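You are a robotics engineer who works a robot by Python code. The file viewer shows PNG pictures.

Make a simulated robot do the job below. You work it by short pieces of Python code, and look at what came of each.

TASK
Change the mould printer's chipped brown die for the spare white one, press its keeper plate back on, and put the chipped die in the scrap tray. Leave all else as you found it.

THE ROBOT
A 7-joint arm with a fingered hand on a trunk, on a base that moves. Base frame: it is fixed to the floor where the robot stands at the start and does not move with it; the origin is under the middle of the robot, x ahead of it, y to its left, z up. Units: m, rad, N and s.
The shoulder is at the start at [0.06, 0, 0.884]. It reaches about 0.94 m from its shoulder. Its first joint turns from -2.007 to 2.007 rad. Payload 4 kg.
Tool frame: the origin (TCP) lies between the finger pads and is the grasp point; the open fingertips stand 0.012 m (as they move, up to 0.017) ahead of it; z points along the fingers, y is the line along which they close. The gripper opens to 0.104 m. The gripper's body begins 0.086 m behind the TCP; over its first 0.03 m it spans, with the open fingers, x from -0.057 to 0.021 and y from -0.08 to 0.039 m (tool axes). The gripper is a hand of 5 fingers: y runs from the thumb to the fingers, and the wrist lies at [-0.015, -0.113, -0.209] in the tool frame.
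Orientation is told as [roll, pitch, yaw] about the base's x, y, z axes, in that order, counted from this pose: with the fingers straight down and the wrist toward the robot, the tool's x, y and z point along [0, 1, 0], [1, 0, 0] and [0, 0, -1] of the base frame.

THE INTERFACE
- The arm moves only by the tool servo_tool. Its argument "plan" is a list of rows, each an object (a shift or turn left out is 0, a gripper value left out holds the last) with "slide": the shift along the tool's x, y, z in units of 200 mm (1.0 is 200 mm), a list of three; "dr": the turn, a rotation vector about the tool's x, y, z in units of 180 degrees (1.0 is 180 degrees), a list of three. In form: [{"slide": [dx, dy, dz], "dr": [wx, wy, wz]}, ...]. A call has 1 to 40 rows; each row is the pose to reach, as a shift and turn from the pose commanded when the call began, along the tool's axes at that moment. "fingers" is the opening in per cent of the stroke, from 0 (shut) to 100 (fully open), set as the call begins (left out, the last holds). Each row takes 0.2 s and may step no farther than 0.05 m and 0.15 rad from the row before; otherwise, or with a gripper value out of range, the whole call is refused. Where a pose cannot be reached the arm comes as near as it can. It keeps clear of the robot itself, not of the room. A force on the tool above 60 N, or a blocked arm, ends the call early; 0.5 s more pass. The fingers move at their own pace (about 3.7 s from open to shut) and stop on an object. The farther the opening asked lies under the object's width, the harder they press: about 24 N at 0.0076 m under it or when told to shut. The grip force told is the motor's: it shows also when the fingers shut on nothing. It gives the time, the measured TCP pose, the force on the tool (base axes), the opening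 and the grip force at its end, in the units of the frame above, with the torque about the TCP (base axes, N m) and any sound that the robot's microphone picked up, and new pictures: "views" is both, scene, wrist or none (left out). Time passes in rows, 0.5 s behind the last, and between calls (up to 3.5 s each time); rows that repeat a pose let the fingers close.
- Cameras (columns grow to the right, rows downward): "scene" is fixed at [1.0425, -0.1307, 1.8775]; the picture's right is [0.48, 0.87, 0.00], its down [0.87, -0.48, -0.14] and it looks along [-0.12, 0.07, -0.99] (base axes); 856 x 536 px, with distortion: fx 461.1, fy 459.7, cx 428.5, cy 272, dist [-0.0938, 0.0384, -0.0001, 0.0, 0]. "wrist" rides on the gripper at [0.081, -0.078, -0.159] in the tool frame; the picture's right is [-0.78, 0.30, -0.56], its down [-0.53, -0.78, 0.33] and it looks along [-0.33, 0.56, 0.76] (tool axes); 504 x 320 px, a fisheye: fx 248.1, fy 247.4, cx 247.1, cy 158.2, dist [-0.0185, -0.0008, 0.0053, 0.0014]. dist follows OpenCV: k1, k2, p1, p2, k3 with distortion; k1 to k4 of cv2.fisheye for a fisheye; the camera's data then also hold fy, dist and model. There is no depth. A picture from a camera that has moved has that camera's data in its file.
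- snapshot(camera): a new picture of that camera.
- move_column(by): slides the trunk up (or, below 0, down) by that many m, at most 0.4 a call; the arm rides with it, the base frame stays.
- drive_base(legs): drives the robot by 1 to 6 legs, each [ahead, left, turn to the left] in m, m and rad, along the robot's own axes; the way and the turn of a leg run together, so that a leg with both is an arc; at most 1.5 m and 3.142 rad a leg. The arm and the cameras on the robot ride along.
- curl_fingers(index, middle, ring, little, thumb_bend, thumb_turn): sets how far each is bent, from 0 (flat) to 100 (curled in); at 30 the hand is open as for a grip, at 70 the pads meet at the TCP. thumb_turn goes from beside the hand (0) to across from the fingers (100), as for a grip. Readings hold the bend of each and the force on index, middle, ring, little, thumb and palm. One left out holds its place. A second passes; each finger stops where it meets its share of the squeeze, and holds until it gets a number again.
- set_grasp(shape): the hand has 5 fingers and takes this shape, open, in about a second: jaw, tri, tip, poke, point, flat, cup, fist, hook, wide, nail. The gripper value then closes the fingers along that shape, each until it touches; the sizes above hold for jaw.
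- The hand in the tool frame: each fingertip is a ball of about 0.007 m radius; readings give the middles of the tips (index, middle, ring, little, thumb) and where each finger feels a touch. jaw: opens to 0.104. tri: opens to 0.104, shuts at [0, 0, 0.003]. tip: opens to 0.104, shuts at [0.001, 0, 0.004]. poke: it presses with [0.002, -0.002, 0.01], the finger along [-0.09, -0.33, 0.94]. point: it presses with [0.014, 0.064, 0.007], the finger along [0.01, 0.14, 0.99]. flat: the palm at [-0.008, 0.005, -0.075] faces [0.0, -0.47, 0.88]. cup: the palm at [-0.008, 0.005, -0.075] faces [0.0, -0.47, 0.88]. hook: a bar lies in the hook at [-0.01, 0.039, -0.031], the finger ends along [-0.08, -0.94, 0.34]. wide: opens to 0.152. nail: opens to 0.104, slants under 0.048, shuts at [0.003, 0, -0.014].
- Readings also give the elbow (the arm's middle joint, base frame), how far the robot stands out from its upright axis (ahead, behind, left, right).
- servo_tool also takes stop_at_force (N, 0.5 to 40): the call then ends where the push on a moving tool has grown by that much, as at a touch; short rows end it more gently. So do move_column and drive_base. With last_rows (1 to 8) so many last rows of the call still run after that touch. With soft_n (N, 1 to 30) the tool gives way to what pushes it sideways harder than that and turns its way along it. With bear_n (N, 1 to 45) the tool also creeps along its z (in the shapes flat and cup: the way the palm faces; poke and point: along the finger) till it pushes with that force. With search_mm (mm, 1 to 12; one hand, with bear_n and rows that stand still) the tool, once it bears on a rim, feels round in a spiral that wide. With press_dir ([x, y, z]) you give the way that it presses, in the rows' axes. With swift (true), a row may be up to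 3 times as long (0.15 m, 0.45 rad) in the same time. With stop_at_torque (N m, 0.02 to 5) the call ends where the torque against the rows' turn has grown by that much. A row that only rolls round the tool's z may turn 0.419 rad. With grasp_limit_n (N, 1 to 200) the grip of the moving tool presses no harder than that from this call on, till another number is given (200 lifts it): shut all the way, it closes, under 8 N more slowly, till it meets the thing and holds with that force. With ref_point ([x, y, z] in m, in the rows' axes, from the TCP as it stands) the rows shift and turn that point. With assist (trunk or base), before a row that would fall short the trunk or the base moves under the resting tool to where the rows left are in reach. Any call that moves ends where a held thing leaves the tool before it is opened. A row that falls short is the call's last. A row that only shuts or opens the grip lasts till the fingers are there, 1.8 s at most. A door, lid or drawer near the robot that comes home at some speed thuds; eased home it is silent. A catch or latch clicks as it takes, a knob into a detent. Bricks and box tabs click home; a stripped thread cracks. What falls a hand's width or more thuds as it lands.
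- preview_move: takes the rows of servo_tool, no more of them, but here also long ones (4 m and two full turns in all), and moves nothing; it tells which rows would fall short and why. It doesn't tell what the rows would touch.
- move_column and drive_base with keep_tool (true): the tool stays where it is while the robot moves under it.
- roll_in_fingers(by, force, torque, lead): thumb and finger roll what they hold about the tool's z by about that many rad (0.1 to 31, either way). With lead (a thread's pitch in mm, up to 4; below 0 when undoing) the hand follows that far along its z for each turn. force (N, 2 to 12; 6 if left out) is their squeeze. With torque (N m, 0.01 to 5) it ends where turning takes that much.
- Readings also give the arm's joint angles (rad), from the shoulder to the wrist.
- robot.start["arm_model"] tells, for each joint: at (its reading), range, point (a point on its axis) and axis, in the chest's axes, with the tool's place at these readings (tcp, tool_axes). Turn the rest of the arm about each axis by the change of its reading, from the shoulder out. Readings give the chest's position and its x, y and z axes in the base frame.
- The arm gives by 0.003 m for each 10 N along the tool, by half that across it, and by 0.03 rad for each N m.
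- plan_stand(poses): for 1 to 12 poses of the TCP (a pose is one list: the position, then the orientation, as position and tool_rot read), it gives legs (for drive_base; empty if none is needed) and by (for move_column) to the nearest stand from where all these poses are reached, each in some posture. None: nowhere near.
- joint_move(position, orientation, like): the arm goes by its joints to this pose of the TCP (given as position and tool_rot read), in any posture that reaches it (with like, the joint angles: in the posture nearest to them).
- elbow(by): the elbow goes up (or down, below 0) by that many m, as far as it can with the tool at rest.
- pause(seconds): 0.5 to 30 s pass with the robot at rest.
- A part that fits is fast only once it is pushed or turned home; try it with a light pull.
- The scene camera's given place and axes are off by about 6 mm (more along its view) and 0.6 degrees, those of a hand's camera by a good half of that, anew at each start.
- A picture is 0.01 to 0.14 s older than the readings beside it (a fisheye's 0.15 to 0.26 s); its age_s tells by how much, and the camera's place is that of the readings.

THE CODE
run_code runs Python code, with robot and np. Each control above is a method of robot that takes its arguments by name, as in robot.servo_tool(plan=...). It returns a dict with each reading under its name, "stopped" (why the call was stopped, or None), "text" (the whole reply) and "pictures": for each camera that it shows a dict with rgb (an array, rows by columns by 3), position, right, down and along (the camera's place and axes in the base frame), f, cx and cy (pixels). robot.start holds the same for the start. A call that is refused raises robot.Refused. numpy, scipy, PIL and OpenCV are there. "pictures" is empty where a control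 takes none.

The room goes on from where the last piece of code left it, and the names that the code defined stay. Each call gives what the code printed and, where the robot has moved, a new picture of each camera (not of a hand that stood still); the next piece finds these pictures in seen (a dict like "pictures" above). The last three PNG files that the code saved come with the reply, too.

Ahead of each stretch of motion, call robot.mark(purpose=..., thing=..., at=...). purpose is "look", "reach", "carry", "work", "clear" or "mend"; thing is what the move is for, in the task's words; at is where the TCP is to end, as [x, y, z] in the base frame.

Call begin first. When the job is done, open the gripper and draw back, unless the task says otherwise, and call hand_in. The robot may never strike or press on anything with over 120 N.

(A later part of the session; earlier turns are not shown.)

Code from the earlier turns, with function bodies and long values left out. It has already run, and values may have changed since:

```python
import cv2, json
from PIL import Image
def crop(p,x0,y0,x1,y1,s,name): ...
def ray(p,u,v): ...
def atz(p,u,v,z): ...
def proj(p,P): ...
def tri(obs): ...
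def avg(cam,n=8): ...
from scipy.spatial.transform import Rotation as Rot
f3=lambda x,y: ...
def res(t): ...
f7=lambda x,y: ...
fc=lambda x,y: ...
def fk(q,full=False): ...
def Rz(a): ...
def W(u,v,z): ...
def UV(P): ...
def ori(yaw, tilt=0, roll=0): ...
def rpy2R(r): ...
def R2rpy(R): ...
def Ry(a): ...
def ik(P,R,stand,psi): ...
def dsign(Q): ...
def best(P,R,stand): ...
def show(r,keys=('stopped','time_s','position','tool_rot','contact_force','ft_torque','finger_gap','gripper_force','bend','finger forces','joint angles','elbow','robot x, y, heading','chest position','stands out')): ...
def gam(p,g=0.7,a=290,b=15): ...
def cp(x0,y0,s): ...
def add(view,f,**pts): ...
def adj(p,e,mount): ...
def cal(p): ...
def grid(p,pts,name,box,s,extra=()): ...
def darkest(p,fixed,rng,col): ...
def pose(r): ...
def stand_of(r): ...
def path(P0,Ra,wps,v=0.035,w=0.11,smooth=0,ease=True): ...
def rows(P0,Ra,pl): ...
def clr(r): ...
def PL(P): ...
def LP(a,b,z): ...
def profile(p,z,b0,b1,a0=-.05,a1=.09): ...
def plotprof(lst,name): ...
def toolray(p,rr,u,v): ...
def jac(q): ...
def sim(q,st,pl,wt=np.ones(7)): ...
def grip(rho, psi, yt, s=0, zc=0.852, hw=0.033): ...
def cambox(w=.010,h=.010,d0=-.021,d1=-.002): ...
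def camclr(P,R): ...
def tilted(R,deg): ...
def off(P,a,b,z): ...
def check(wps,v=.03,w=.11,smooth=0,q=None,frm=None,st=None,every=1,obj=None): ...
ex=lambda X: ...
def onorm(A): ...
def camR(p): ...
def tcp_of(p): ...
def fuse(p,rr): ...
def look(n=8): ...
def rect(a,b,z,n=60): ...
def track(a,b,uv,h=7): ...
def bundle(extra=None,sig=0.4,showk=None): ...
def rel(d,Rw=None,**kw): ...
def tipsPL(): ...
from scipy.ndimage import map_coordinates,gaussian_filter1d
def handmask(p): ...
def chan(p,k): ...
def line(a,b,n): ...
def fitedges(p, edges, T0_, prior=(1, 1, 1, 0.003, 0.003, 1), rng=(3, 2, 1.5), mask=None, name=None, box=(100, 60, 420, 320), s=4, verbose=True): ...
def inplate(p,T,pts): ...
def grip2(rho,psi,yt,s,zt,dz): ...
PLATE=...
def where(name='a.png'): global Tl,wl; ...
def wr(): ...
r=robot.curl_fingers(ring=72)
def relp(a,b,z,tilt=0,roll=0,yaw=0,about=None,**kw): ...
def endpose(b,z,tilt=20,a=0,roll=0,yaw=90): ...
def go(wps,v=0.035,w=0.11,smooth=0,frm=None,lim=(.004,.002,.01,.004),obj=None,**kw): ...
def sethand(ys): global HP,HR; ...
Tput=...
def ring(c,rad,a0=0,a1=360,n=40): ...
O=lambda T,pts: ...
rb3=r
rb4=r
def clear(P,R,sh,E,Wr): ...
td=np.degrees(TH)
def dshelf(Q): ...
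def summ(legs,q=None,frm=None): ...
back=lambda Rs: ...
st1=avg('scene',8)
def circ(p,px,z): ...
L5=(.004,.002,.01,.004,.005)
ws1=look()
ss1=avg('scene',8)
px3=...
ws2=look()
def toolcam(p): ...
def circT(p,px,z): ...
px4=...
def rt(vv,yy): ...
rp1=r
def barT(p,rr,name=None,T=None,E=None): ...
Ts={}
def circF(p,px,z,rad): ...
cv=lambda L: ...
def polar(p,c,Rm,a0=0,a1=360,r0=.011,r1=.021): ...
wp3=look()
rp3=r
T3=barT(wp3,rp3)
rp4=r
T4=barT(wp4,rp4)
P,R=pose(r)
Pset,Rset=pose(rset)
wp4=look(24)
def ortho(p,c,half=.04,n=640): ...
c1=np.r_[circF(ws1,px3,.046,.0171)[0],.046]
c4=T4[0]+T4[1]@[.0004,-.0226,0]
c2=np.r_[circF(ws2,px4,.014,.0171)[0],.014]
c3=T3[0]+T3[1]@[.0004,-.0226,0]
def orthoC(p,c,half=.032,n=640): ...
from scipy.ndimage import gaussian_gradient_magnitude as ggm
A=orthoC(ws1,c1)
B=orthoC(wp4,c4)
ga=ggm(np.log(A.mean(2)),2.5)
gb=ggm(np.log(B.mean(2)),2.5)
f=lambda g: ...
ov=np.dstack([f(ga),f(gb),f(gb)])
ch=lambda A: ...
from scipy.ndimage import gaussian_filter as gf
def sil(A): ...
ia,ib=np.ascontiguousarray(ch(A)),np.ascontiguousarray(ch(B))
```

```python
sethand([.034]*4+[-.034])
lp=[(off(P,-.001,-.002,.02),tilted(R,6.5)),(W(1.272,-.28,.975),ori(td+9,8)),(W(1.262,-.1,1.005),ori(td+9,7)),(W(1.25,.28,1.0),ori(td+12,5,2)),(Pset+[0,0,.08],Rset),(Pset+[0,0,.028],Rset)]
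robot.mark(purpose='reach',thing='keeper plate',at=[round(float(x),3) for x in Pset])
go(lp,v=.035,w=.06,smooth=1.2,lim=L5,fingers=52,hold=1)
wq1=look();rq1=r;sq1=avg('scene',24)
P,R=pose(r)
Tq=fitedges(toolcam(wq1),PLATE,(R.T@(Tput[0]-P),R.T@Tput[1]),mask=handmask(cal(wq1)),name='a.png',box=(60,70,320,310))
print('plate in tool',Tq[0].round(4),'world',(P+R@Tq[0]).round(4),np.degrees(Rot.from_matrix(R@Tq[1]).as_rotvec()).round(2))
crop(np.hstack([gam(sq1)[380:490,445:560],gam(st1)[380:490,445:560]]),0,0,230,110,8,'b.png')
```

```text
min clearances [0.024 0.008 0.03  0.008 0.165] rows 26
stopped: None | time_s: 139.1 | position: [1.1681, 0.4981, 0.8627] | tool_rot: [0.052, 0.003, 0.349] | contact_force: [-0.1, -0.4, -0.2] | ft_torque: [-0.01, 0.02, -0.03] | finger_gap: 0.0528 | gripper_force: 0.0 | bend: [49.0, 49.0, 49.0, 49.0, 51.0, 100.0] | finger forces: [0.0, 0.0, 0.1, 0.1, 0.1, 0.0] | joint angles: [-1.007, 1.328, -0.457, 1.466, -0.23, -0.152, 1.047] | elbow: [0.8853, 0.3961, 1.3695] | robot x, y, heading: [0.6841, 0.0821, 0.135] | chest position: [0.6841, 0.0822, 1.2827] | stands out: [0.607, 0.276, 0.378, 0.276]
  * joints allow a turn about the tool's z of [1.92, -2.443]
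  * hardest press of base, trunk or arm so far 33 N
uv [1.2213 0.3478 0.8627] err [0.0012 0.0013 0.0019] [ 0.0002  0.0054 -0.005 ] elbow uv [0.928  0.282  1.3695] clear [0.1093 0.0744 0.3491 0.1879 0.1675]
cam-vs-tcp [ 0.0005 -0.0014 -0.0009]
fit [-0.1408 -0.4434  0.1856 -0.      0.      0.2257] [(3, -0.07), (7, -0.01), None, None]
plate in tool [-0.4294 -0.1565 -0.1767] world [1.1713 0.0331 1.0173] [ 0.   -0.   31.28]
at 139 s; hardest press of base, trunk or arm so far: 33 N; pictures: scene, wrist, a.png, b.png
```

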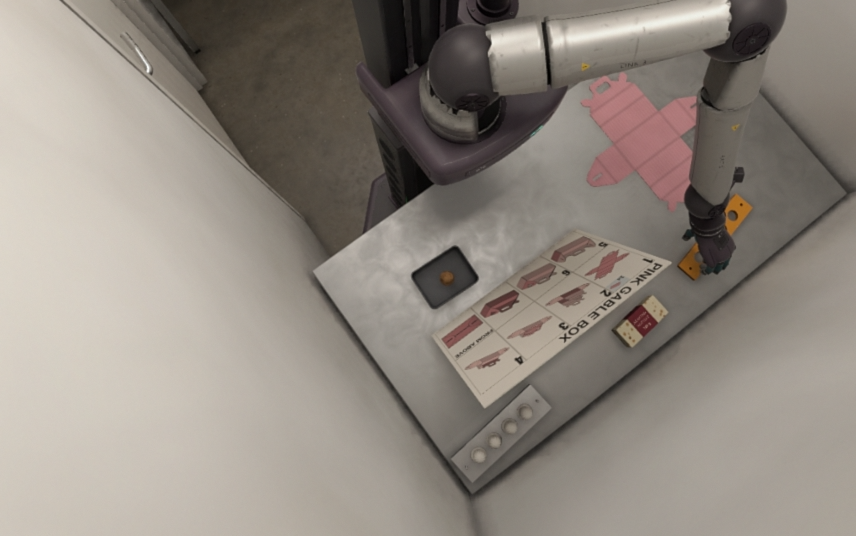

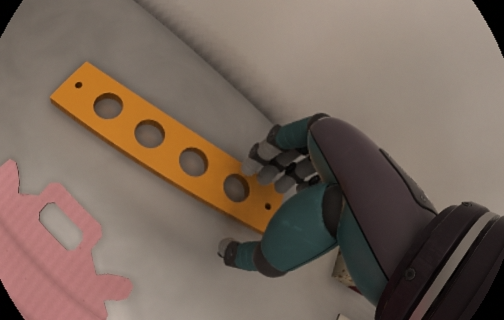

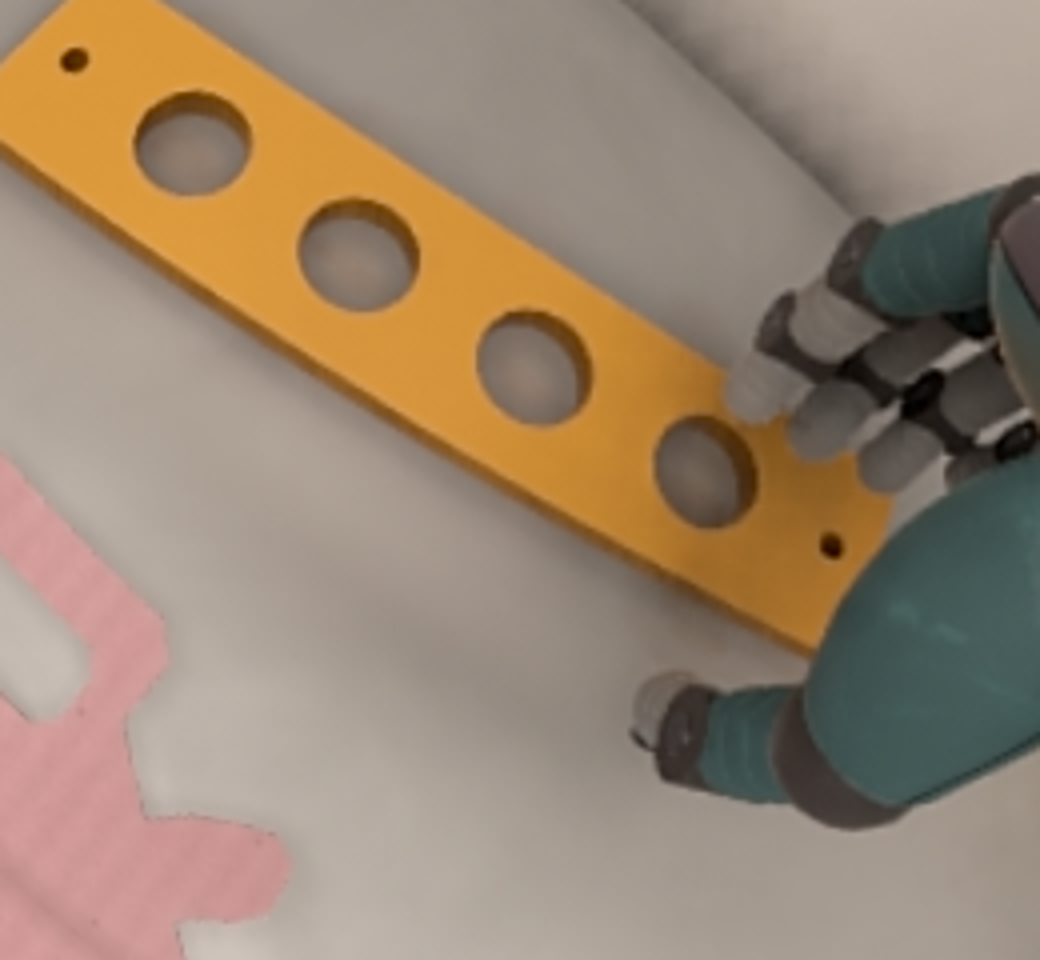

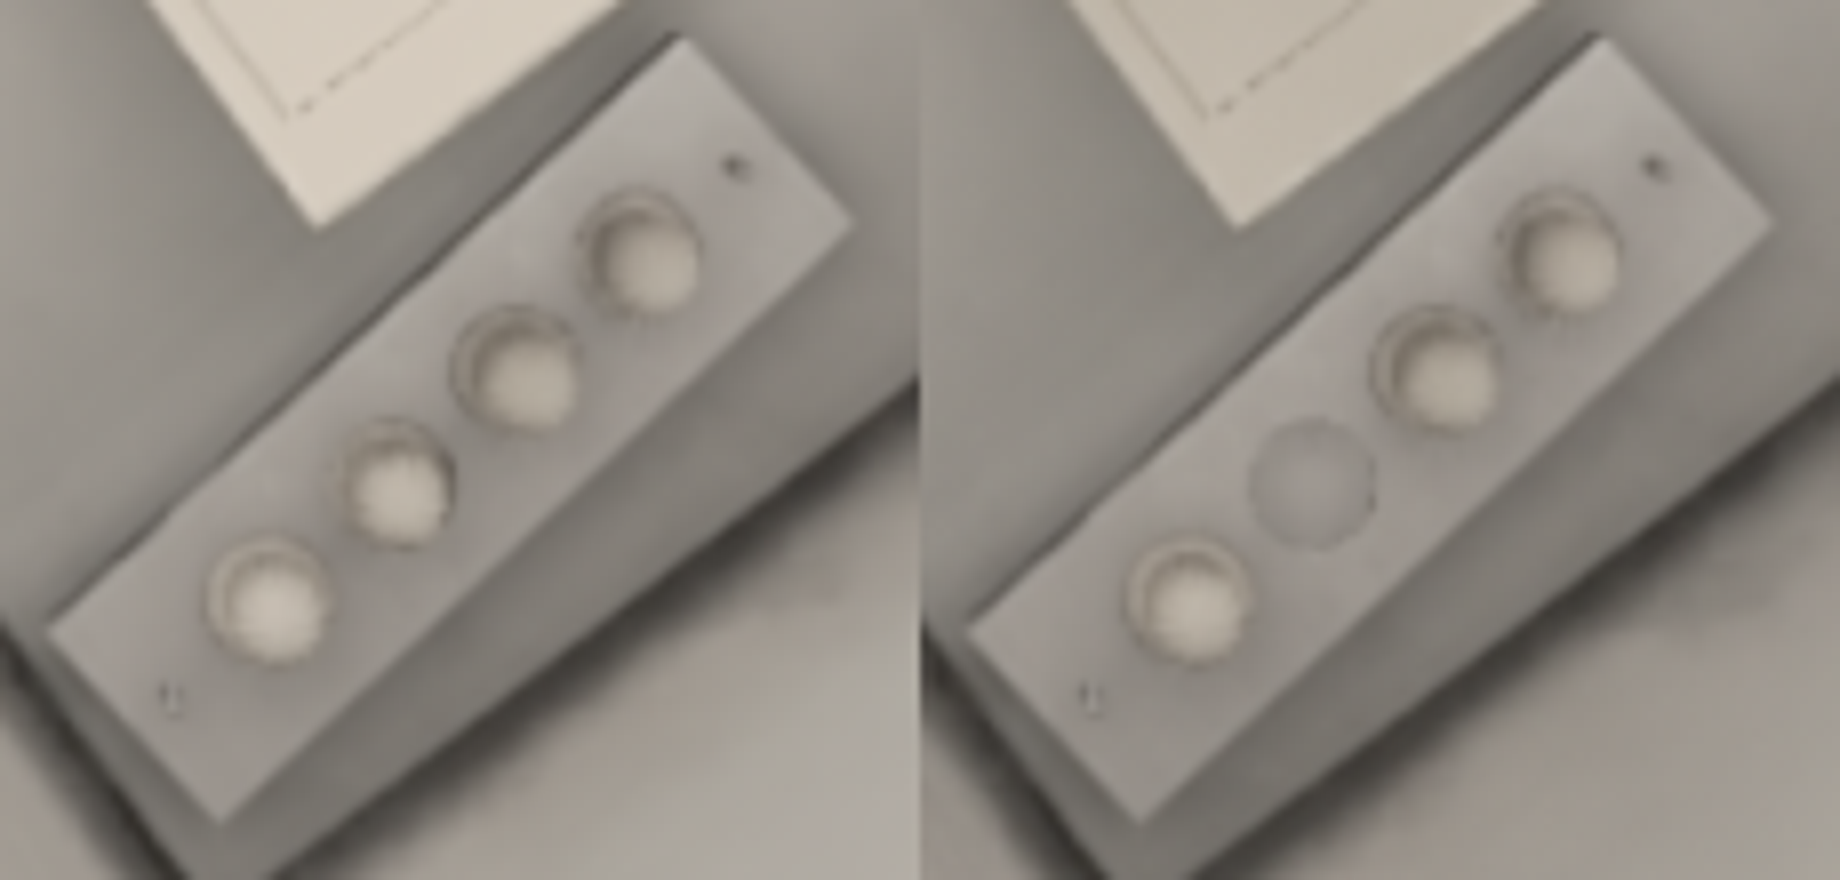

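```python
print(r['text'])
cw=cal(wq1)
h1=atz(cw,60+75/4-.5,70+60/4-.5,.8317);h2=atz(cw,60+832/4-.5,70+546/4-.5,.8317);d=h1-h2;print(np.linalg.norm(d))
Tg=((h1+h2)/2,Rz(np.arctan2(-d[0],d[1])))
def plateT(p,rr,T,name=None,**kw):
    P,R=pose(rr)
    return fitedges(toolcam(p),PLATE,(R.T@(T[0]-P),R.T@T[1]),mask=handmask(cal(p)),name=name,box=(40,50,320,310),**kw)
wq1=look()
Tq=plateT(wq1,r,Tg,'a.png')
Tput2=(P+R@Tq[0],R@Tq[1])
print('plate in tool',Tq[0].round(4),'world',Tput2[0].round(4),UV(Tput2[0]),np.degrees(Rot.from_matrix(R@Tq[1]).as_rotvec()).round(2),'moved',Tput2[0]-Tput[0])
im=np.dstack([gam(sq1)[...,1],gam(ss1)[...,1],gam(ss1)[...,1]]);Image.fromarray(im).resize((1712,1072),Image.BICUBIC).save('b.png')
```

```text
time_s: 139.1
position: [1.1681, 0.4981, 0.8627]
tool_rot: [0.052, 0.003, 0.349]
contact_force: [-0.1, -0.4, -0.2]
ft_torque: [-0.01, 0.02, -0.03]
finger_gap: 0.0528
gripper_force: 0.0
shape: jaw
bend: [49.0, 49.0, 49.0, 49.0, 51.0, 100.0]
finger forces: [0.0, 0.0, 0.1, 0.1, 0.1, 0.0]
fingertips: [[0.0059, 0.0335, 0.004], [-0.0106, 0.0339, 0.0042], [-0.0279, 0.0339, -0.0002], [-0.0419, 0.0361, -0.012], [-0.0003, -0.0341, 0.0039]]
joint angles: [-1.007, 1.328, -0.457, 1.466, -0.23, -0.152, 1.047]
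elbow: [0.8853, 0.3961, 1.3695]
joints allow a turn about the tool's z of: [1.92, -2.443]
trunk travel left (down, up): [-0.864, 0.126]
robot x, y, heading: [0.6841, 0.0821, 0.135]
stands out: [0.607, 0.276, 0.378, 0.276]
chest position: [0.6841, 0.0822, 1.2827]
chest axes: [[0.9915, 0.1305, -0.0014], [-0.1305, 0.9914, -0.0021], [0.0011, 0.0023, 1.0]]
hardest press of base, trunk or arm so far: 33 N
0.21138339549364057
cam-vs-tcp [ 0.0005 -0.0014 -0.0009]
fit [-0.0008  0.0007  0.0015  0.0004 -0.0004  0.0007] [(67, -0.01), (57, -0.01), (20, -0.0), (3, 0.11)]
plate in tool [0.0665 0.0261 0.033 ] world [1.1692 0.5711 0.8332] [1.2316 0.42   0.8332] [ 0.02 -0.02 18.98] moved [0.004  0.0728 0.0014]
at 139 s; hardest press of base, trunk or arm so far: 33 N; pictures: a.png, b.png
```

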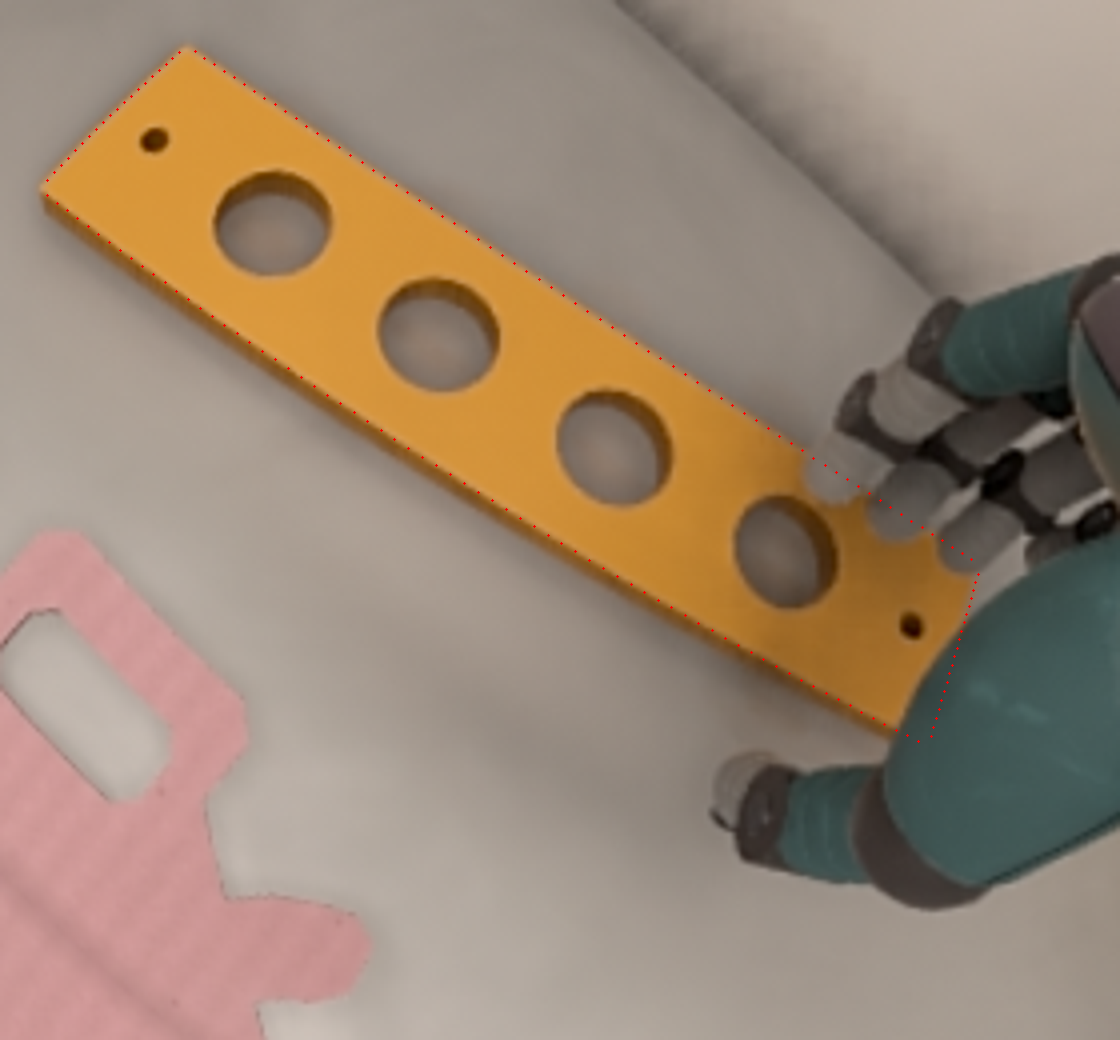

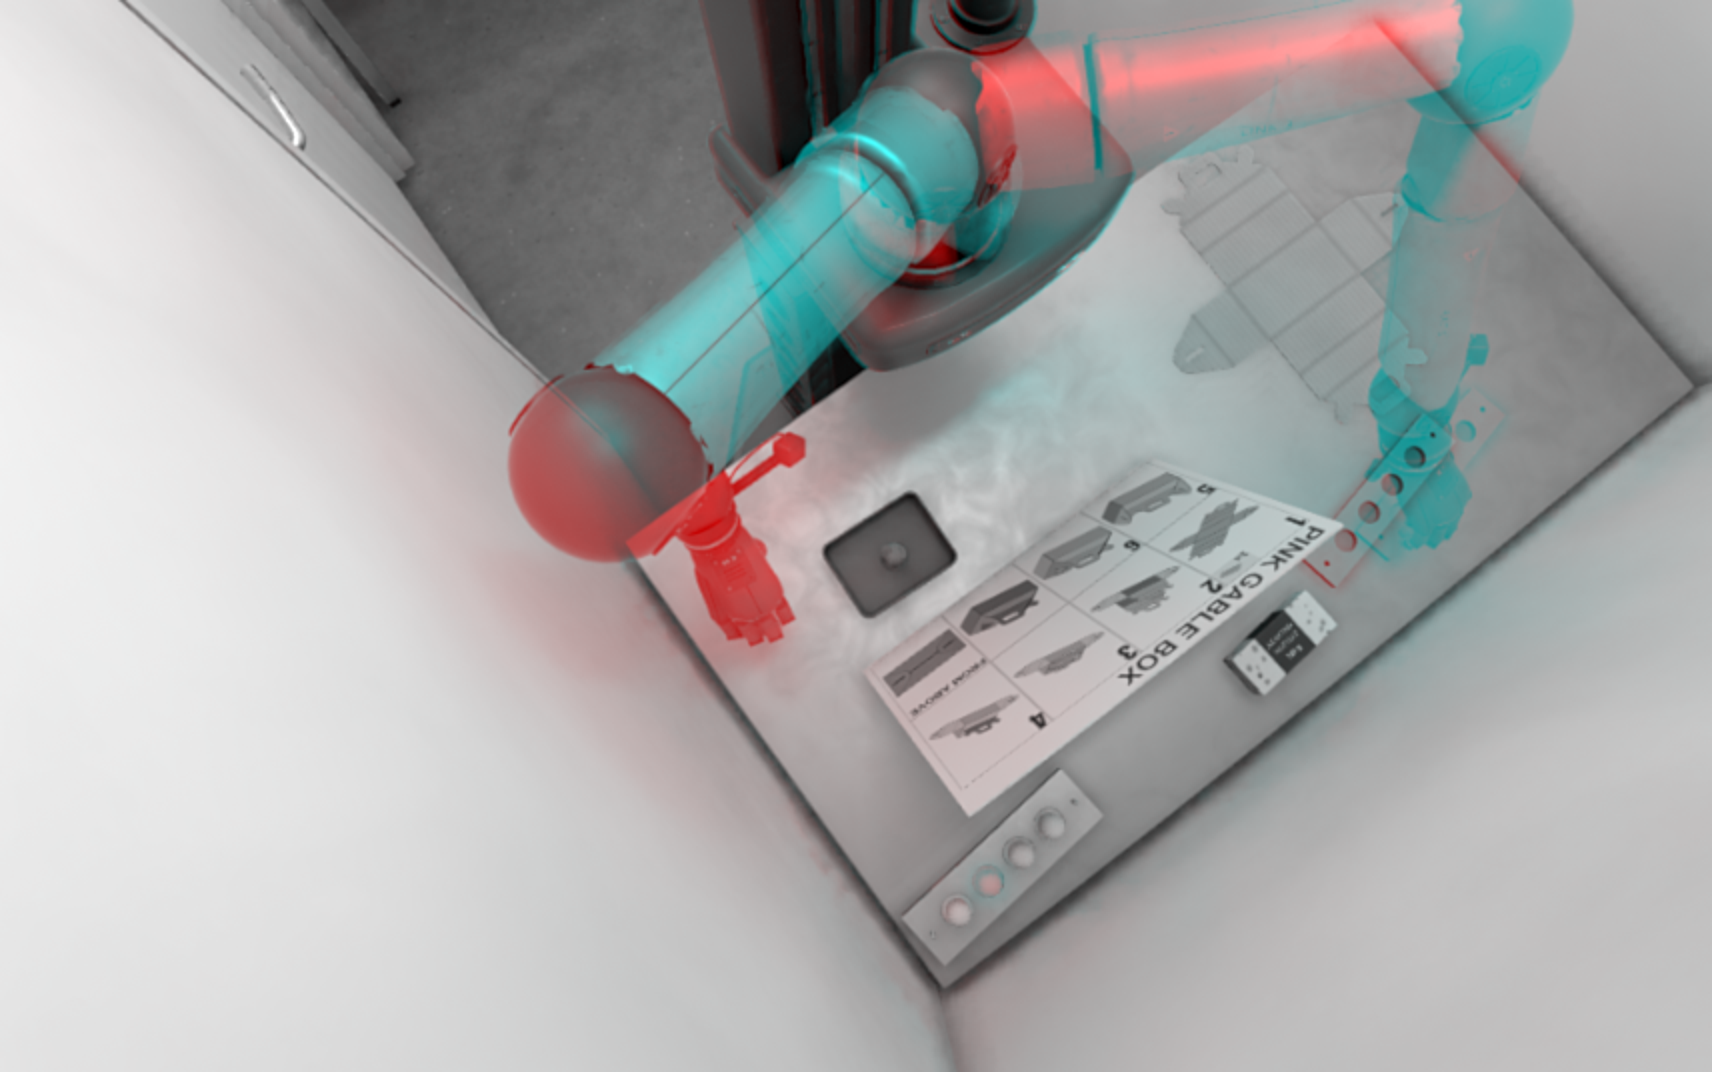

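```python
yp=np.degrees(Rot.from_matrix(Tput2[1]).as_rotvec()[2])
Rg=ori(yp+3,0,3)
Pg=Tput2[0]+Tput2[1]@[0,-.006,0];Pg[2]=.8362
sethand([.041]*4+[-.041])
robot.mark(purpose='reach',thing='keeper plate',at=[round(float(x),3) for x in Pg])
go([(Pg+[0,0,.026],Rg),(Pg+[0,0,.012],Rg),(Pg,Rg)],v=.018,w=.05,smooth=.6,lim=L5,fingers=66,hold=1)
wq2=look();rq2=r;P,R=pose(r)
Tq=plateT(wq2,r,Tput2,'a.png')
print('plate in tool',Tq[0].round(4),'tips in plate',((np.array(r['fingertips'])-Tq[0])@Tq[1]).round(4))
```

```text
min clearances [0.116 0.059 0.349 0.195 0.161] rows 7
stopped: None | time_s: 141.2 | position: [1.1716, 0.5627, 0.8357] | tool_rot: [0.053, -0.001, 0.387] | contact_force: [0.3, 0.5, 0.2] | ft_torque: [0.04, 0.0, -0.01] | finger_gap: 0.0667 | gripper_force: 0.0 | bend: [44.0, 44.0, 43.0, 44.0, 45.0, 99.0] | finger forces: [0.0, 0.0, 0.0, 0.0, 0.1, 0.0] | joint angles: [-1.018, 1.45, -0.429, 1.21, -0.204, -0.016, 1.042] | elbow: [0.8863, 0.4053, 1.3251] | robot x, y, heading: [0.6841, 0.0821, 0.135] | chest position: [0.6841, 0.0825, 1.2827] | stands out: [0.621, 0.276, 0.446, 0.276]
  * joints allow a turn about the tool's z of [1.222, -0.524]
  * hardest press of base, trunk or arm so far 33 N
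uv [1.2329 0.4114 0.8357] err [ 0.0004 -0.0027 -0.0005] [ 0.001  -0.0007  0.0034] elbow uv [0.9301 0.291  1.3251] clear [0.1642 0.0592 0.3494 0.2531 0.1603]
cam-vs-tcp [-0.0001 -0.0002 -0.0008]
fit [ 0.0012 -0.0001 -0.0015  0.0001 -0.0002  0.0018] [(52, 0.0), (48, 0.0), (20, -0.0), (11, -0.02)]
plate in tool [0.0082 0.0022 0.0045] tips in plate [[ 0.0385 -0.0003  0.0007]
 [ 0.0398 -0.0171 -0.0005]
 [ 0.0423 -0.0336  0.0028]
 [ 0.0432 -0.0492  0.0151]
 [-0.0445 -0.0107  0.0012]]
at 141 s; hardest press of base, trunk or arm so far: 33 N; pictures: scene, wrist, a.png
```

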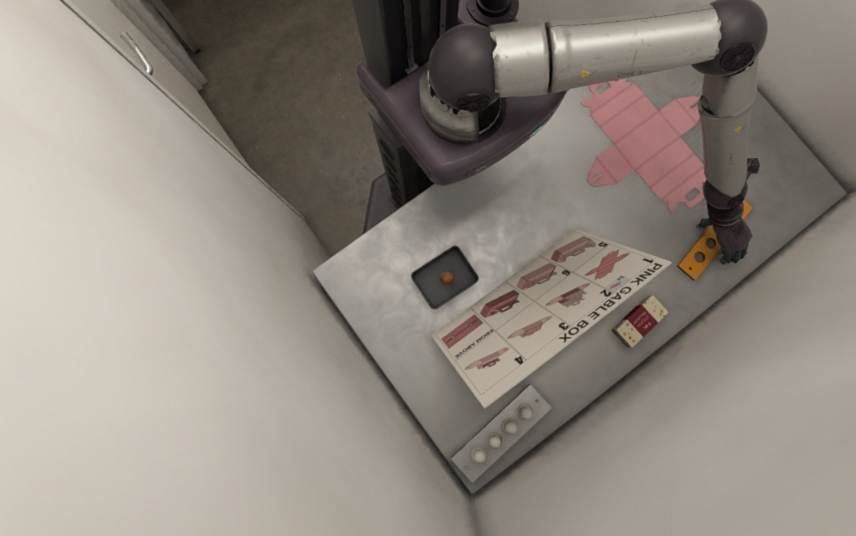

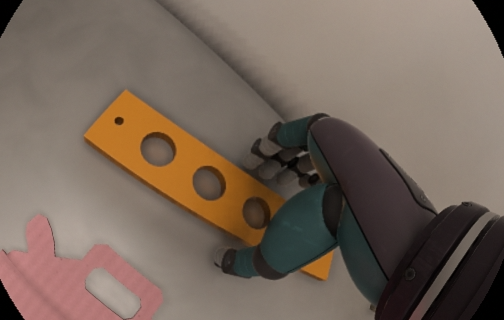

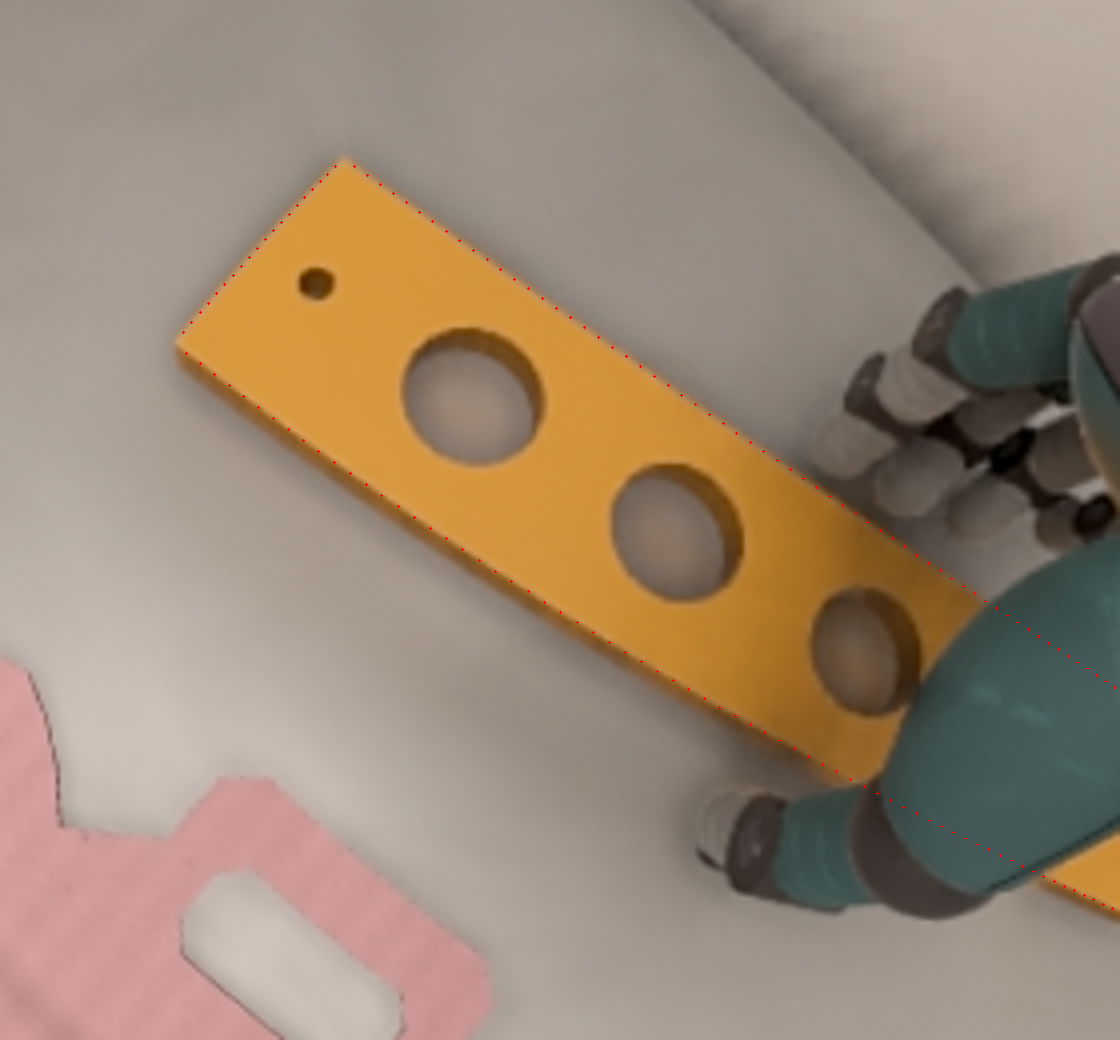

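```python
go([(P+R@[.003,.003,.0042],R)],lim=L5,fingers=54,hold=1)
wq3=look();rq3=r;P,R=pose(r)
Tq=plateT(wq3,r,Tput2)
print('plate in tool',Tq[0].round(4),'tips in plate',((np.array(r['fingertips'])-Tq[0])@Tq[1]).round(4))
dz=float(np.clip(Tq[0][2]-.0003,-.001,.002))
assert abs(Tq[0][1]+.001)<.003 and abs(Tq[0][2])<.003
sethand([.031]*4+[-.031])
go([(P+R@[0,Tq[0][1]+.001,dz],R)],lim=L5,fingers=32,grasp_limit_n=200,hold=4)
wq4=look();rq4=r;P,R=pose(r)
Tq=plateT(wq4,r,Tput2,'a.png')
print('plate in tool',Tq[0].round(4),'tips in plate',((np.array(r['fingertips'])-Tq[0])@Tq[1]).round(4))
```

```text
min clearances [0.167 0.057 0.349 0.258 0.159] rows 1
stopped: None | time_s: 142.3 | position: [1.1729, 0.5673, 0.8317] | tool_rot: [0.055, -0.003, 0.386] | contact_force: [0.4, -0.7, 3.7] | ft_torque: [-0.01, -0.14, -0.01] | finger_gap: 0.0556 | gripper_force: 0.0 | bend: [49.0, 49.0, 48.0, 48.0, 49.0, 100.0] | finger forces: [0.0, 3.5, 0.0, 0.0, 0.0, 0.1] | joint angles: [-1.018, 1.466, -0.433, 1.183, -0.199, -0.005, 1.045] | elbow: [0.8858, 0.4052, 1.3232] | robot x, y, heading: [0.6841, 0.0821, 0.135] | chest position: [0.684, 0.0822, 1.2827] | stands out: [0.62, 0.276, 0.449, 0.276]
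  * touch [None, [-0.0144, 0.034, 0.0126], None, None, None]
  * joints allow a turn about the tool's z of [1.222, -0.524]
  * hardest press of base, trunk or arm so far 33 N
uv [1.2348 0.4158 0.8317] err [-0.0003  0.0005  0.    ] [ 0.0026 -0.0011 -0.001 ] elbow uv [0.9296 0.291  1.3232] clear [0.1674 0.0574 0.3491 0.258  0.1592]
cam-vs-tcp [-0.0003  0.0007  0.0003]
fit [ 0.0015  0.0011 -0.0017  0.0008 -0.0006  0.0016] [(48, -0.01), (46, 0.0), (20, -0.0), (12, -0.01)]
plate in tool [ 0.0058 -0.0004  0.0006] tips in plate [[ 0.0358  0.0023 -0.0037]
 [ 0.0361 -0.0152 -0.004 ]
 [ 0.0384 -0.0312 -0.0005]
 [ 0.04   -0.0475  0.0105]
 [-0.0358 -0.0069 -0.0024]]
min clearances [0.167 0.061 0.349 0.258 0.158] rows 1
stopped: None | time_s: 143.6 | position: [1.174, 0.5685, 0.8314] | tool_rot: [0.054, -0.003, 0.389] | contact_force: [1.3, 0.9, 2.8] | ft_torque: [-0.03, -0.04, 0.03] | finger_gap: 0.0445 | gripper_force: 24.2 | bend: [51.0, 52.0, 53.0, 56.0, 55.0, 100.0] | finger forces: [12.1, 8.0, 3.4, 0.0, 21.2, 0.0] | joint angles: [-1.014, 1.466, -0.429, 1.178, -0.202, -0.003, 1.042] | elbow: [0.8885, 0.405, 1.3209] | robot x, y, heading: [0.6841, 0.0821, 0.135] | chest position: [0.684, 0.0823, 1.2827] | stands out: [0.619, 0.276, 0.449, 0.276]
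  * mean force [0.71, 0.22, 3.0]
  * touch [[0.0063, 0.0274, 0.0033], [-0.0124, 0.0272, 0.0053], [-0.0269, 0.0253, 0.0001], None, [0.0004, -0.0256, 0.0035]]
  * joints allow a turn about the tool's z of [1.222, -0.524]
  * hardest press of base, trunk or arm so far 33 N
uv [1.236  0.4169 0.8314] err [ 0.0006  0.001  -0.    ] [-0.0009 -0.0004  0.003 ] elbow uv [0.9323 0.2904 1.3209] clear [0.1677 0.0608 0.3492 0.2593 0.159 ]
cam-vs-tcp [-0.0014 -0.0006  0.0007]
fit [ 0.0032  0.0016 -0.0017 -0.0002  0.0015 -0.008 ] [(49, 0.01), (44, -0.0), (20, 0.01), (13, -0.09)]
plate in tool [ 0.0056 -0.0001  0.0002] tips in plate [[ 0.032   0.0023 -0.004 ]
 [ 0.0326 -0.0146 -0.0035]
 [ 0.0327 -0.0311 -0.001 ]
 [ 0.0312 -0.0464  0.0094]
 [-0.029  -0.0067 -0.0039]]
at 144 s; hardest press of base, trunk or arm so far: 33 N; pictures: scene, wrist, a.png
```

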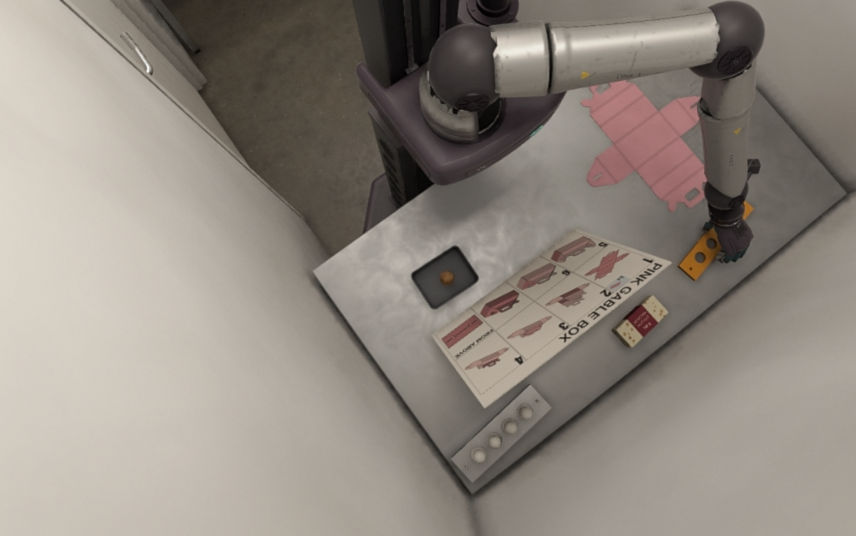

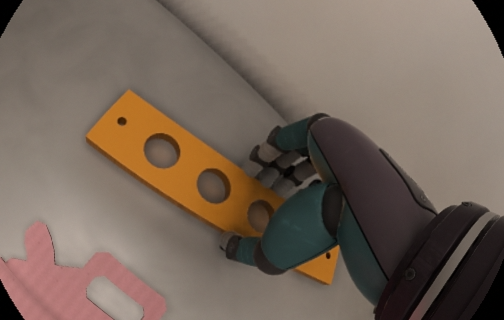

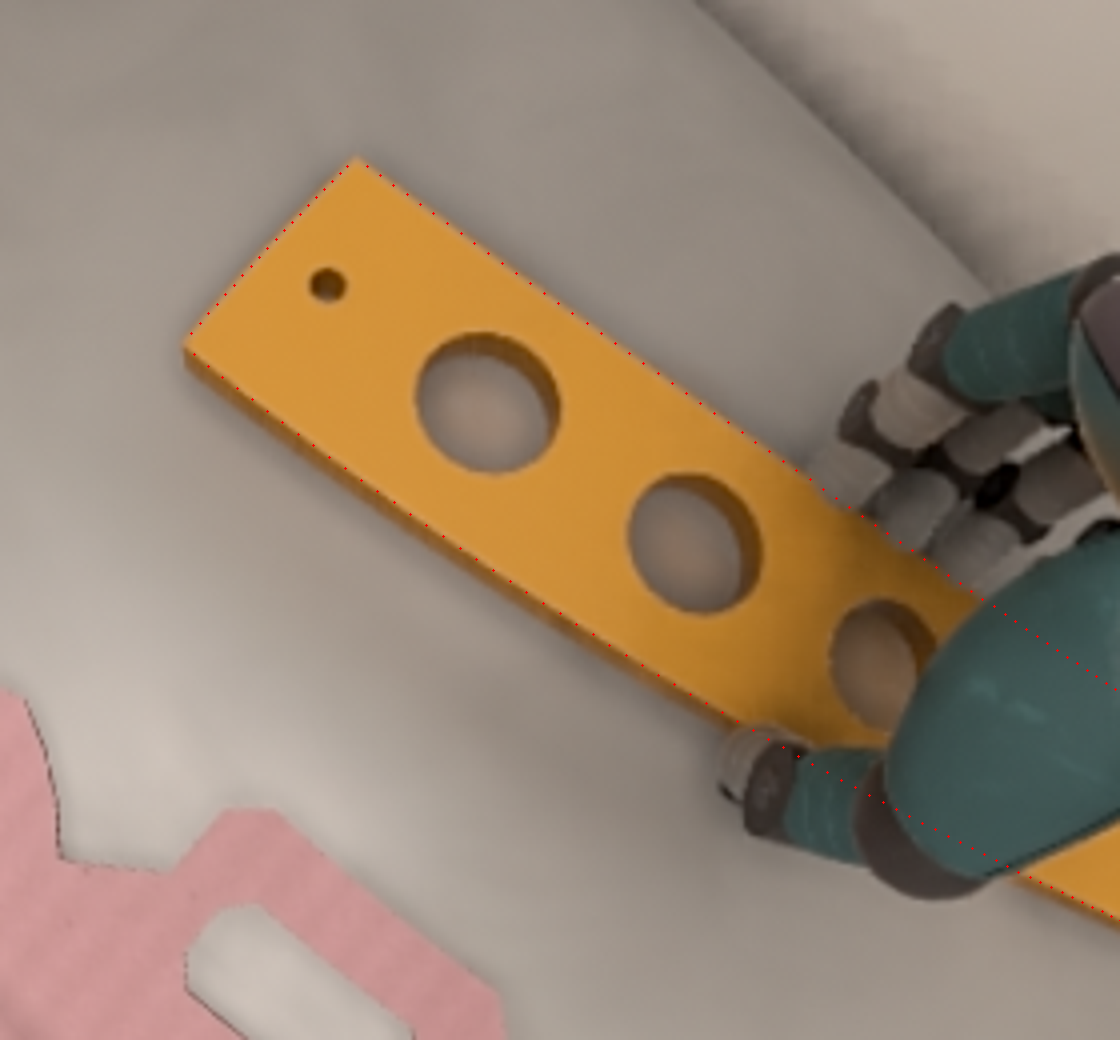

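```python
H2=Tq
OBJ2=H2[0]+np.array([[a,b,z] for a in(-.0257,.0257) for b in np.linspace(-.119,.119,9) for z in (0,-.01)])@H2[1].T
# bar pose as the wrist camera has seen it (mean of the fits)
fits=[(Ts['b3'],rb3),(Ts['b4'],rb4),(Ts['p1'],rp1),(T3,rp3),(T4,rp4)]
Bp=np.mean([pose(x)[0]+pose(x)[1]@t[0] for t,x in fits],0);BR=Rot.from_matrix([pose(x)[1]@t[1] for t,x in fits]).mean().as_matrix()
print(Bp,np.degrees(Rot.from_matrix(BR).as_rotvec()))
Rt=BR@H2[1].T;Pseat=Bp+[0,0,.010]-Rt@H2[0];print(Pseat,UV(Pseat))
Pa=Pseat+[0,0,.038]
lc=[(P+[0,0,.06],R),(W(1.25,.3,1.0),ori(td+11,5,3)),(W(1.262,-.1,1.005),tilted(Rt,7)),(W(1.272,-.264,.975),tilted(Rt,8)),(off(Pa,-.002,0,.024),tilted(Rt,6)),(Pa,Rt)]
check(lc,v=.033,w=.06,smooth=1.2,obj=OBJ2);
```

```text
[ 1.3086 -0.1047  0.8405] [ 0.117  -0.0726 13.3725]
[ 1.3104 -0.11    0.8504] [ 1.2863 -0.2734  0.8504]
0 [1.236 0.417 0.848] E [0.932 0.29  1.333] clr [0.169 0.061 0.349 0.257 0.166] [-1.01  1.43 -0.42  1.2  -0.22  0.01  1.03]  obj 0.229 0.080 0.705 zmin 0.838
1 [1.237 0.412 0.878] E [0.933 0.283 1.363] clr [0.167 0.06  0.349 0.25  0.18 ] [-0.99  1.34 -0.39  1.27 -0.24  0.02  1.  ]  obj 0.215 0.080 0.701 zmin 0.868
2 [1.238 0.399 0.905] E [0.937 0.27  1.392] clr [0.157 0.058 0.349 0.236 0.192] [-0.96  1.26 -0.36  1.34 -0.27  0.03  0.97]  obj 0.196 0.079 0.688 zmin 0.894
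3 [1.241 0.378 0.928] E [0.945 0.252 1.418] clr [0.142 0.055 0.349 0.214 0.204] [-0.91  1.17 -0.33  1.41 -0.3   0.04  0.94]  obj 0.174 0.078 0.666 zmin 0.917
4 [1.244 0.354 0.95 ] E [0.953 0.23  1.444] clr [0.126 0.052 0.349 0.191 0.215] [-0.85  1.09 -0.28  1.47 -0.33  0.05  0.9 ]  obj 0.152 0.076 0.643 zmin 0.938
5 [1.246 0.33  0.972] E [0.96  0.206 1.467] clr [0.111 0.049 0.349 0.17  0.227] [-0.78  1.02 -0.24  1.52 -0.35  0.08  0.86]  obj 0.131 0.075 0.619 zmin 0.960
6 [1.249 0.305 0.989] E [0.965 0.181 1.486] clr [0.096 0.046 0.349 0.149 0.237] [-0.7   0.95 -0.19  1.57 -0.38  0.09  0.82]  obj 0.113 0.074 0.594 zmin 0.977
7 [1.251 0.276 0.999] E [0.971 0.158 1.499] clr [0.077 0.044 0.349 0.126 0.244] [-0.62  0.9  -0.15  1.63 -0.4   0.08  0.78]  obj 0.104 0.073 0.565 zmin 0.986
8 [1.252 0.244 1.001] E [0.978 0.136 1.507] clr [0.053 0.043 0.349 0.099 0.248] [-0.54  0.87 -0.12  1.68 -0.42  0.05  0.74]  obj 0.100 0.072 0.533 zmin 0.988
9 [1.253 0.212 1.001] E [0.985 0.113 1.513] clr [0.035 0.042 0.349 0.074 0.253] [-0.45  0.85 -0.09  1.72 -0.46  0.02  0.7 ]  obj 0.097 0.071 0.501 zmin 0.988
10 [1.254 0.179 1.002] E [0.991 0.087 1.518] clr [0.03  0.041 0.349 0.056 0.258] [-0.35  0.83 -0.04  1.76 -0.49 -0.    0.66]  obj 0.095 0.070 0.468 zmin 0.989
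11 [1.255 0.147 1.002] E [0.997 0.058 1.522] clr [0.031 0.04  0.349 0.052 0.261] [-0.24  0.82  0.01  1.79 -0.54 -0.02  0.62]  obj 0.092 0.070 0.436 zmin 0.989
12 [1.256 0.114 1.002] E [1.001 0.027 1.524] clr [0.032 0.039 0.349 0.053 0.264] [-0.12  0.81  0.07  1.81 -0.59 -0.03  0.58]  obj 0.090 0.069 0.403 zmin 0.989
13 [1.257 0.082 1.003] E [ 1.002 -0.006  1.524] clr [0.034 0.038 0.347 0.055 0.265] [ 0.02  0.81  0.14  1.82 -0.64 -0.02  0.54]  obj 0.087 0.068 0.371 zmin 0.990
14 [1.258 0.049 1.003] E [ 1.001 -0.042  1.523] clr [0.035 0.037 0.311 0.056 0.265] [ 0.16  0.82  0.22  1.82 -0.69 -0.01  0.49]  obj 0.084 0.067 0.338 zmin 0.990
15 [1.258 0.017 1.004] E [ 0.996 -0.079  1.519] clr [0.036 0.036 0.274 0.057 0.264] [ 0.3   0.83  0.31  1.82 -0.74  0.02  0.44]  obj 0.083 0.067 0.306 zmin 0.991
16 [ 1.259 -0.016  1.004] E [ 0.987 -0.118  1.512] clr [0.037 0.035 0.235 0.058 0.26 ] [ 0.45  0.86  0.41  1.8  -0.79  0.06  0.37]  obj 0.084 0.066 0.274 zmin 0.991
17 [ 1.26  -0.048  1.004] E [ 0.975 -0.156  1.502] clr [0.039 0.034 0.197 0.06  0.253] [ 0.6   0.89  0.51  1.78 -0.82  0.12  0.3 ]  obj 0.085 0.065 0.241 zmin 0.991
18 [ 1.262 -0.081  1.004] E [ 0.961 -0.19   1.489] clr [0.04  0.033 0.163 0.061 0.247] [ 0.73  0.94  0.6   1.74 -0.84  0.18  0.21]  obj 0.086 0.064 0.209 zmin 0.991
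19 [ 1.263 -0.113  1.002] E [ 0.946 -0.221  1.473] clr [0.039 0.031 0.132 0.06  0.241] [ 0.84  1.    0.67  1.7  -0.85  0.24  0.11]  obj 0.088 0.063 0.177 zmin 0.988
20 [ 1.265 -0.145  0.997] E [ 0.933 -0.247  1.454] clr [0.039 0.03  0.106 0.059 0.237] [ 0.93  1.06  0.74  1.64 -0.85  0.3   0.01]  obj 0.092 0.061 0.145 zmin 0.984
21 [ 1.267 -0.177  0.991] E [ 0.921 -0.268  1.434] clr [0.038 0.028 0.085 0.058 0.234] [ 1.    1.12  0.79  1.58 -0.84  0.36 -0.08]  obj 0.097 0.059 0.113 zmin 0.978
22 [ 1.269 -0.209  0.985] E [ 0.91  -0.285  1.414] clr [0.036 0.025 0.068 0.056 0.232] [ 1.06  1.19  0.83  1.5  -0.84  0.42 -0.18]  obj 0.101 0.057 0.081 zmin 0.972
23 [ 1.271 -0.238  0.977] E [ 0.902 -0.298  1.394] clr [0.034 0.023 0.055 0.054 0.228] [ 1.1   1.25  0.87  1.43 -0.83  0.48 -0.27]  obj 0.107 0.055 0.051 zmin 0.964
24 [ 1.275 -0.259  0.961] E [ 0.9   -0.306  1.372] clr [0.033 0.02  0.047 0.043 0.222] [ 1.11  1.31  0.88  1.35 -0.83  0.5  -0.34]  obj 0.119 0.051 0.030 zmin 0.948
25 [ 1.279 -0.27   0.937] E [ 0.903 -0.311  1.347] clr [0.03  0.015 0.042 0.025 0.213] [ 1.11  1.39  0.89  1.3  -0.84  0.49 -0.39]  obj 0.136 0.046 0.020 zmin 0.924
26 [ 1.284 -0.272  0.913] E [ 0.902 -0.315  1.325] clr [0.024 0.012 0.038 0.008 0.203] [ 1.12  1.45  0.89  1.27 -0.85  0.44 -0.43]  obj 0.152 0.042 0.017 zmin 0.901
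27 [ 1.286 -0.273  0.895] E [ 0.896 -0.32   1.306] clr [0.017 0.012 0.033 0.009 0.196] [ 1.14  1.51  0.9   1.26 -0.86  0.38 -0.47]  obj 0.163 0.040 0.016 zmin 0.884
28 [ 1.286 -0.273  0.888] E [ 0.891 -0.323  1.296] clr [0.016 0.012 0.03  0.011 0.193] [ 1.16  1.53  0.91  1.26 -0.87  0.35 -0.5 ]  obj 0.167 0.039 0.016 zmin 0.878
at 144 s; hardest press of base, trunk or arm so far: 33 N; pictures: none, as the robot has not moved
```

```python
Pa=Pseat+[0,0,.040]
lc[-2:]=[(off(Pa,-.002,0,.022),tilted(Rt,6)),(Pa,Rt)]
robot.mark(purpose='carry',thing='keeper plate',at=[round(float(x),3) for x in Pseat])
go(lc,v=.033,w=.06,smooth=1.2,obj=OBJ2,lim=L5,hold=2)
wa1=look();ra1=r;P,R=pose(r)
Image.fromarray(gam(wa1)).resize((1512,960),Image.BICUBIC).save('w.png')
Ha=fitedges(toolcam(wa1),PLATE,H2,prior=(1,1,1,.1,.1,1),rng=(5,3,1.5),mask=handmask(cal(wa1)),name='a.png',box=(60,70,350,310))
print('plate in tool',Ha[0].round(4),'world rot',np.degrees(Rot.from_matrix(BR.T@R@Ha[1]).as_rotvec()).round(2))
```

```text
min clearances [0.016 0.012 0.03  0.009 0.166] rows 29
obj [0.083 0.039 0.016]
stopped: None | time_s: 150.7 | position: [1.3082, -0.1128, 0.8917] | tool_rot: [0.053, -0.004, 0.299] | contact_force: [0.1, 0.3, -2.0] | ft_torque: [-0.02, -0.02, 0.03] | finger_gap: 0.0422 | gripper_force: 23.9 | bend: [51.0, 52.0, 53.0, 56.0, 55.0, 100.0] | finger forces: [12.9, 5.7, 2.9, 0.0, 21.6, 0.0] | joint angles: [1.154, 1.51, 0.888, 1.286, -0.853, 0.33, -0.496] | elbow: [0.9228, -0.2146, 1.3065] | robot x, y, heading: [0.6841, 0.0821, 0.135] | chest position: [0.6854, 0.0793, 1.2853] | stands out: [0.662, 0.276, 0.276, 0.391]
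  * mean force [-0.27, -0.1, -1.0]
  * touch [[0.0056, 0.0268, 0.004], [-0.0101, 0.0258, 0.0038], [-0.0267, 0.0253, 0.0006], None, [0.0011, -0.0252, 0.0029]]
  * joints allow a turn about the tool's z of [2.967, -1.396]
  * hardest press of base, trunk or arm so far 33 N
uv [ 1.2837 -0.2759  0.8917] err [-0.0022 -0.0028  0.0013] [-0.0029  0.0009 -0.0001] elbow uv [ 0.8886 -0.3286  1.3065] clear [0.0178 0.0147 0.0244 0.0068 0.2005]
cam-vs-tcp [-0.0002  0.0007 -0.0003]
fit [-0.0007 -0.0002 -0.0003 -0.0062  0.0105  0.0022] [(36, 0.02), (44, -0.01), (20, -0.04), (13, -0.03)]
plate in tool [ 0.0054 -0.0008  0.0005] world rot [-0.51  0.69  0.12]
at 151 s; hardest press of base, trunk or arm so far: 33 N; pictures: scene, wrist, w.png, a.png
```

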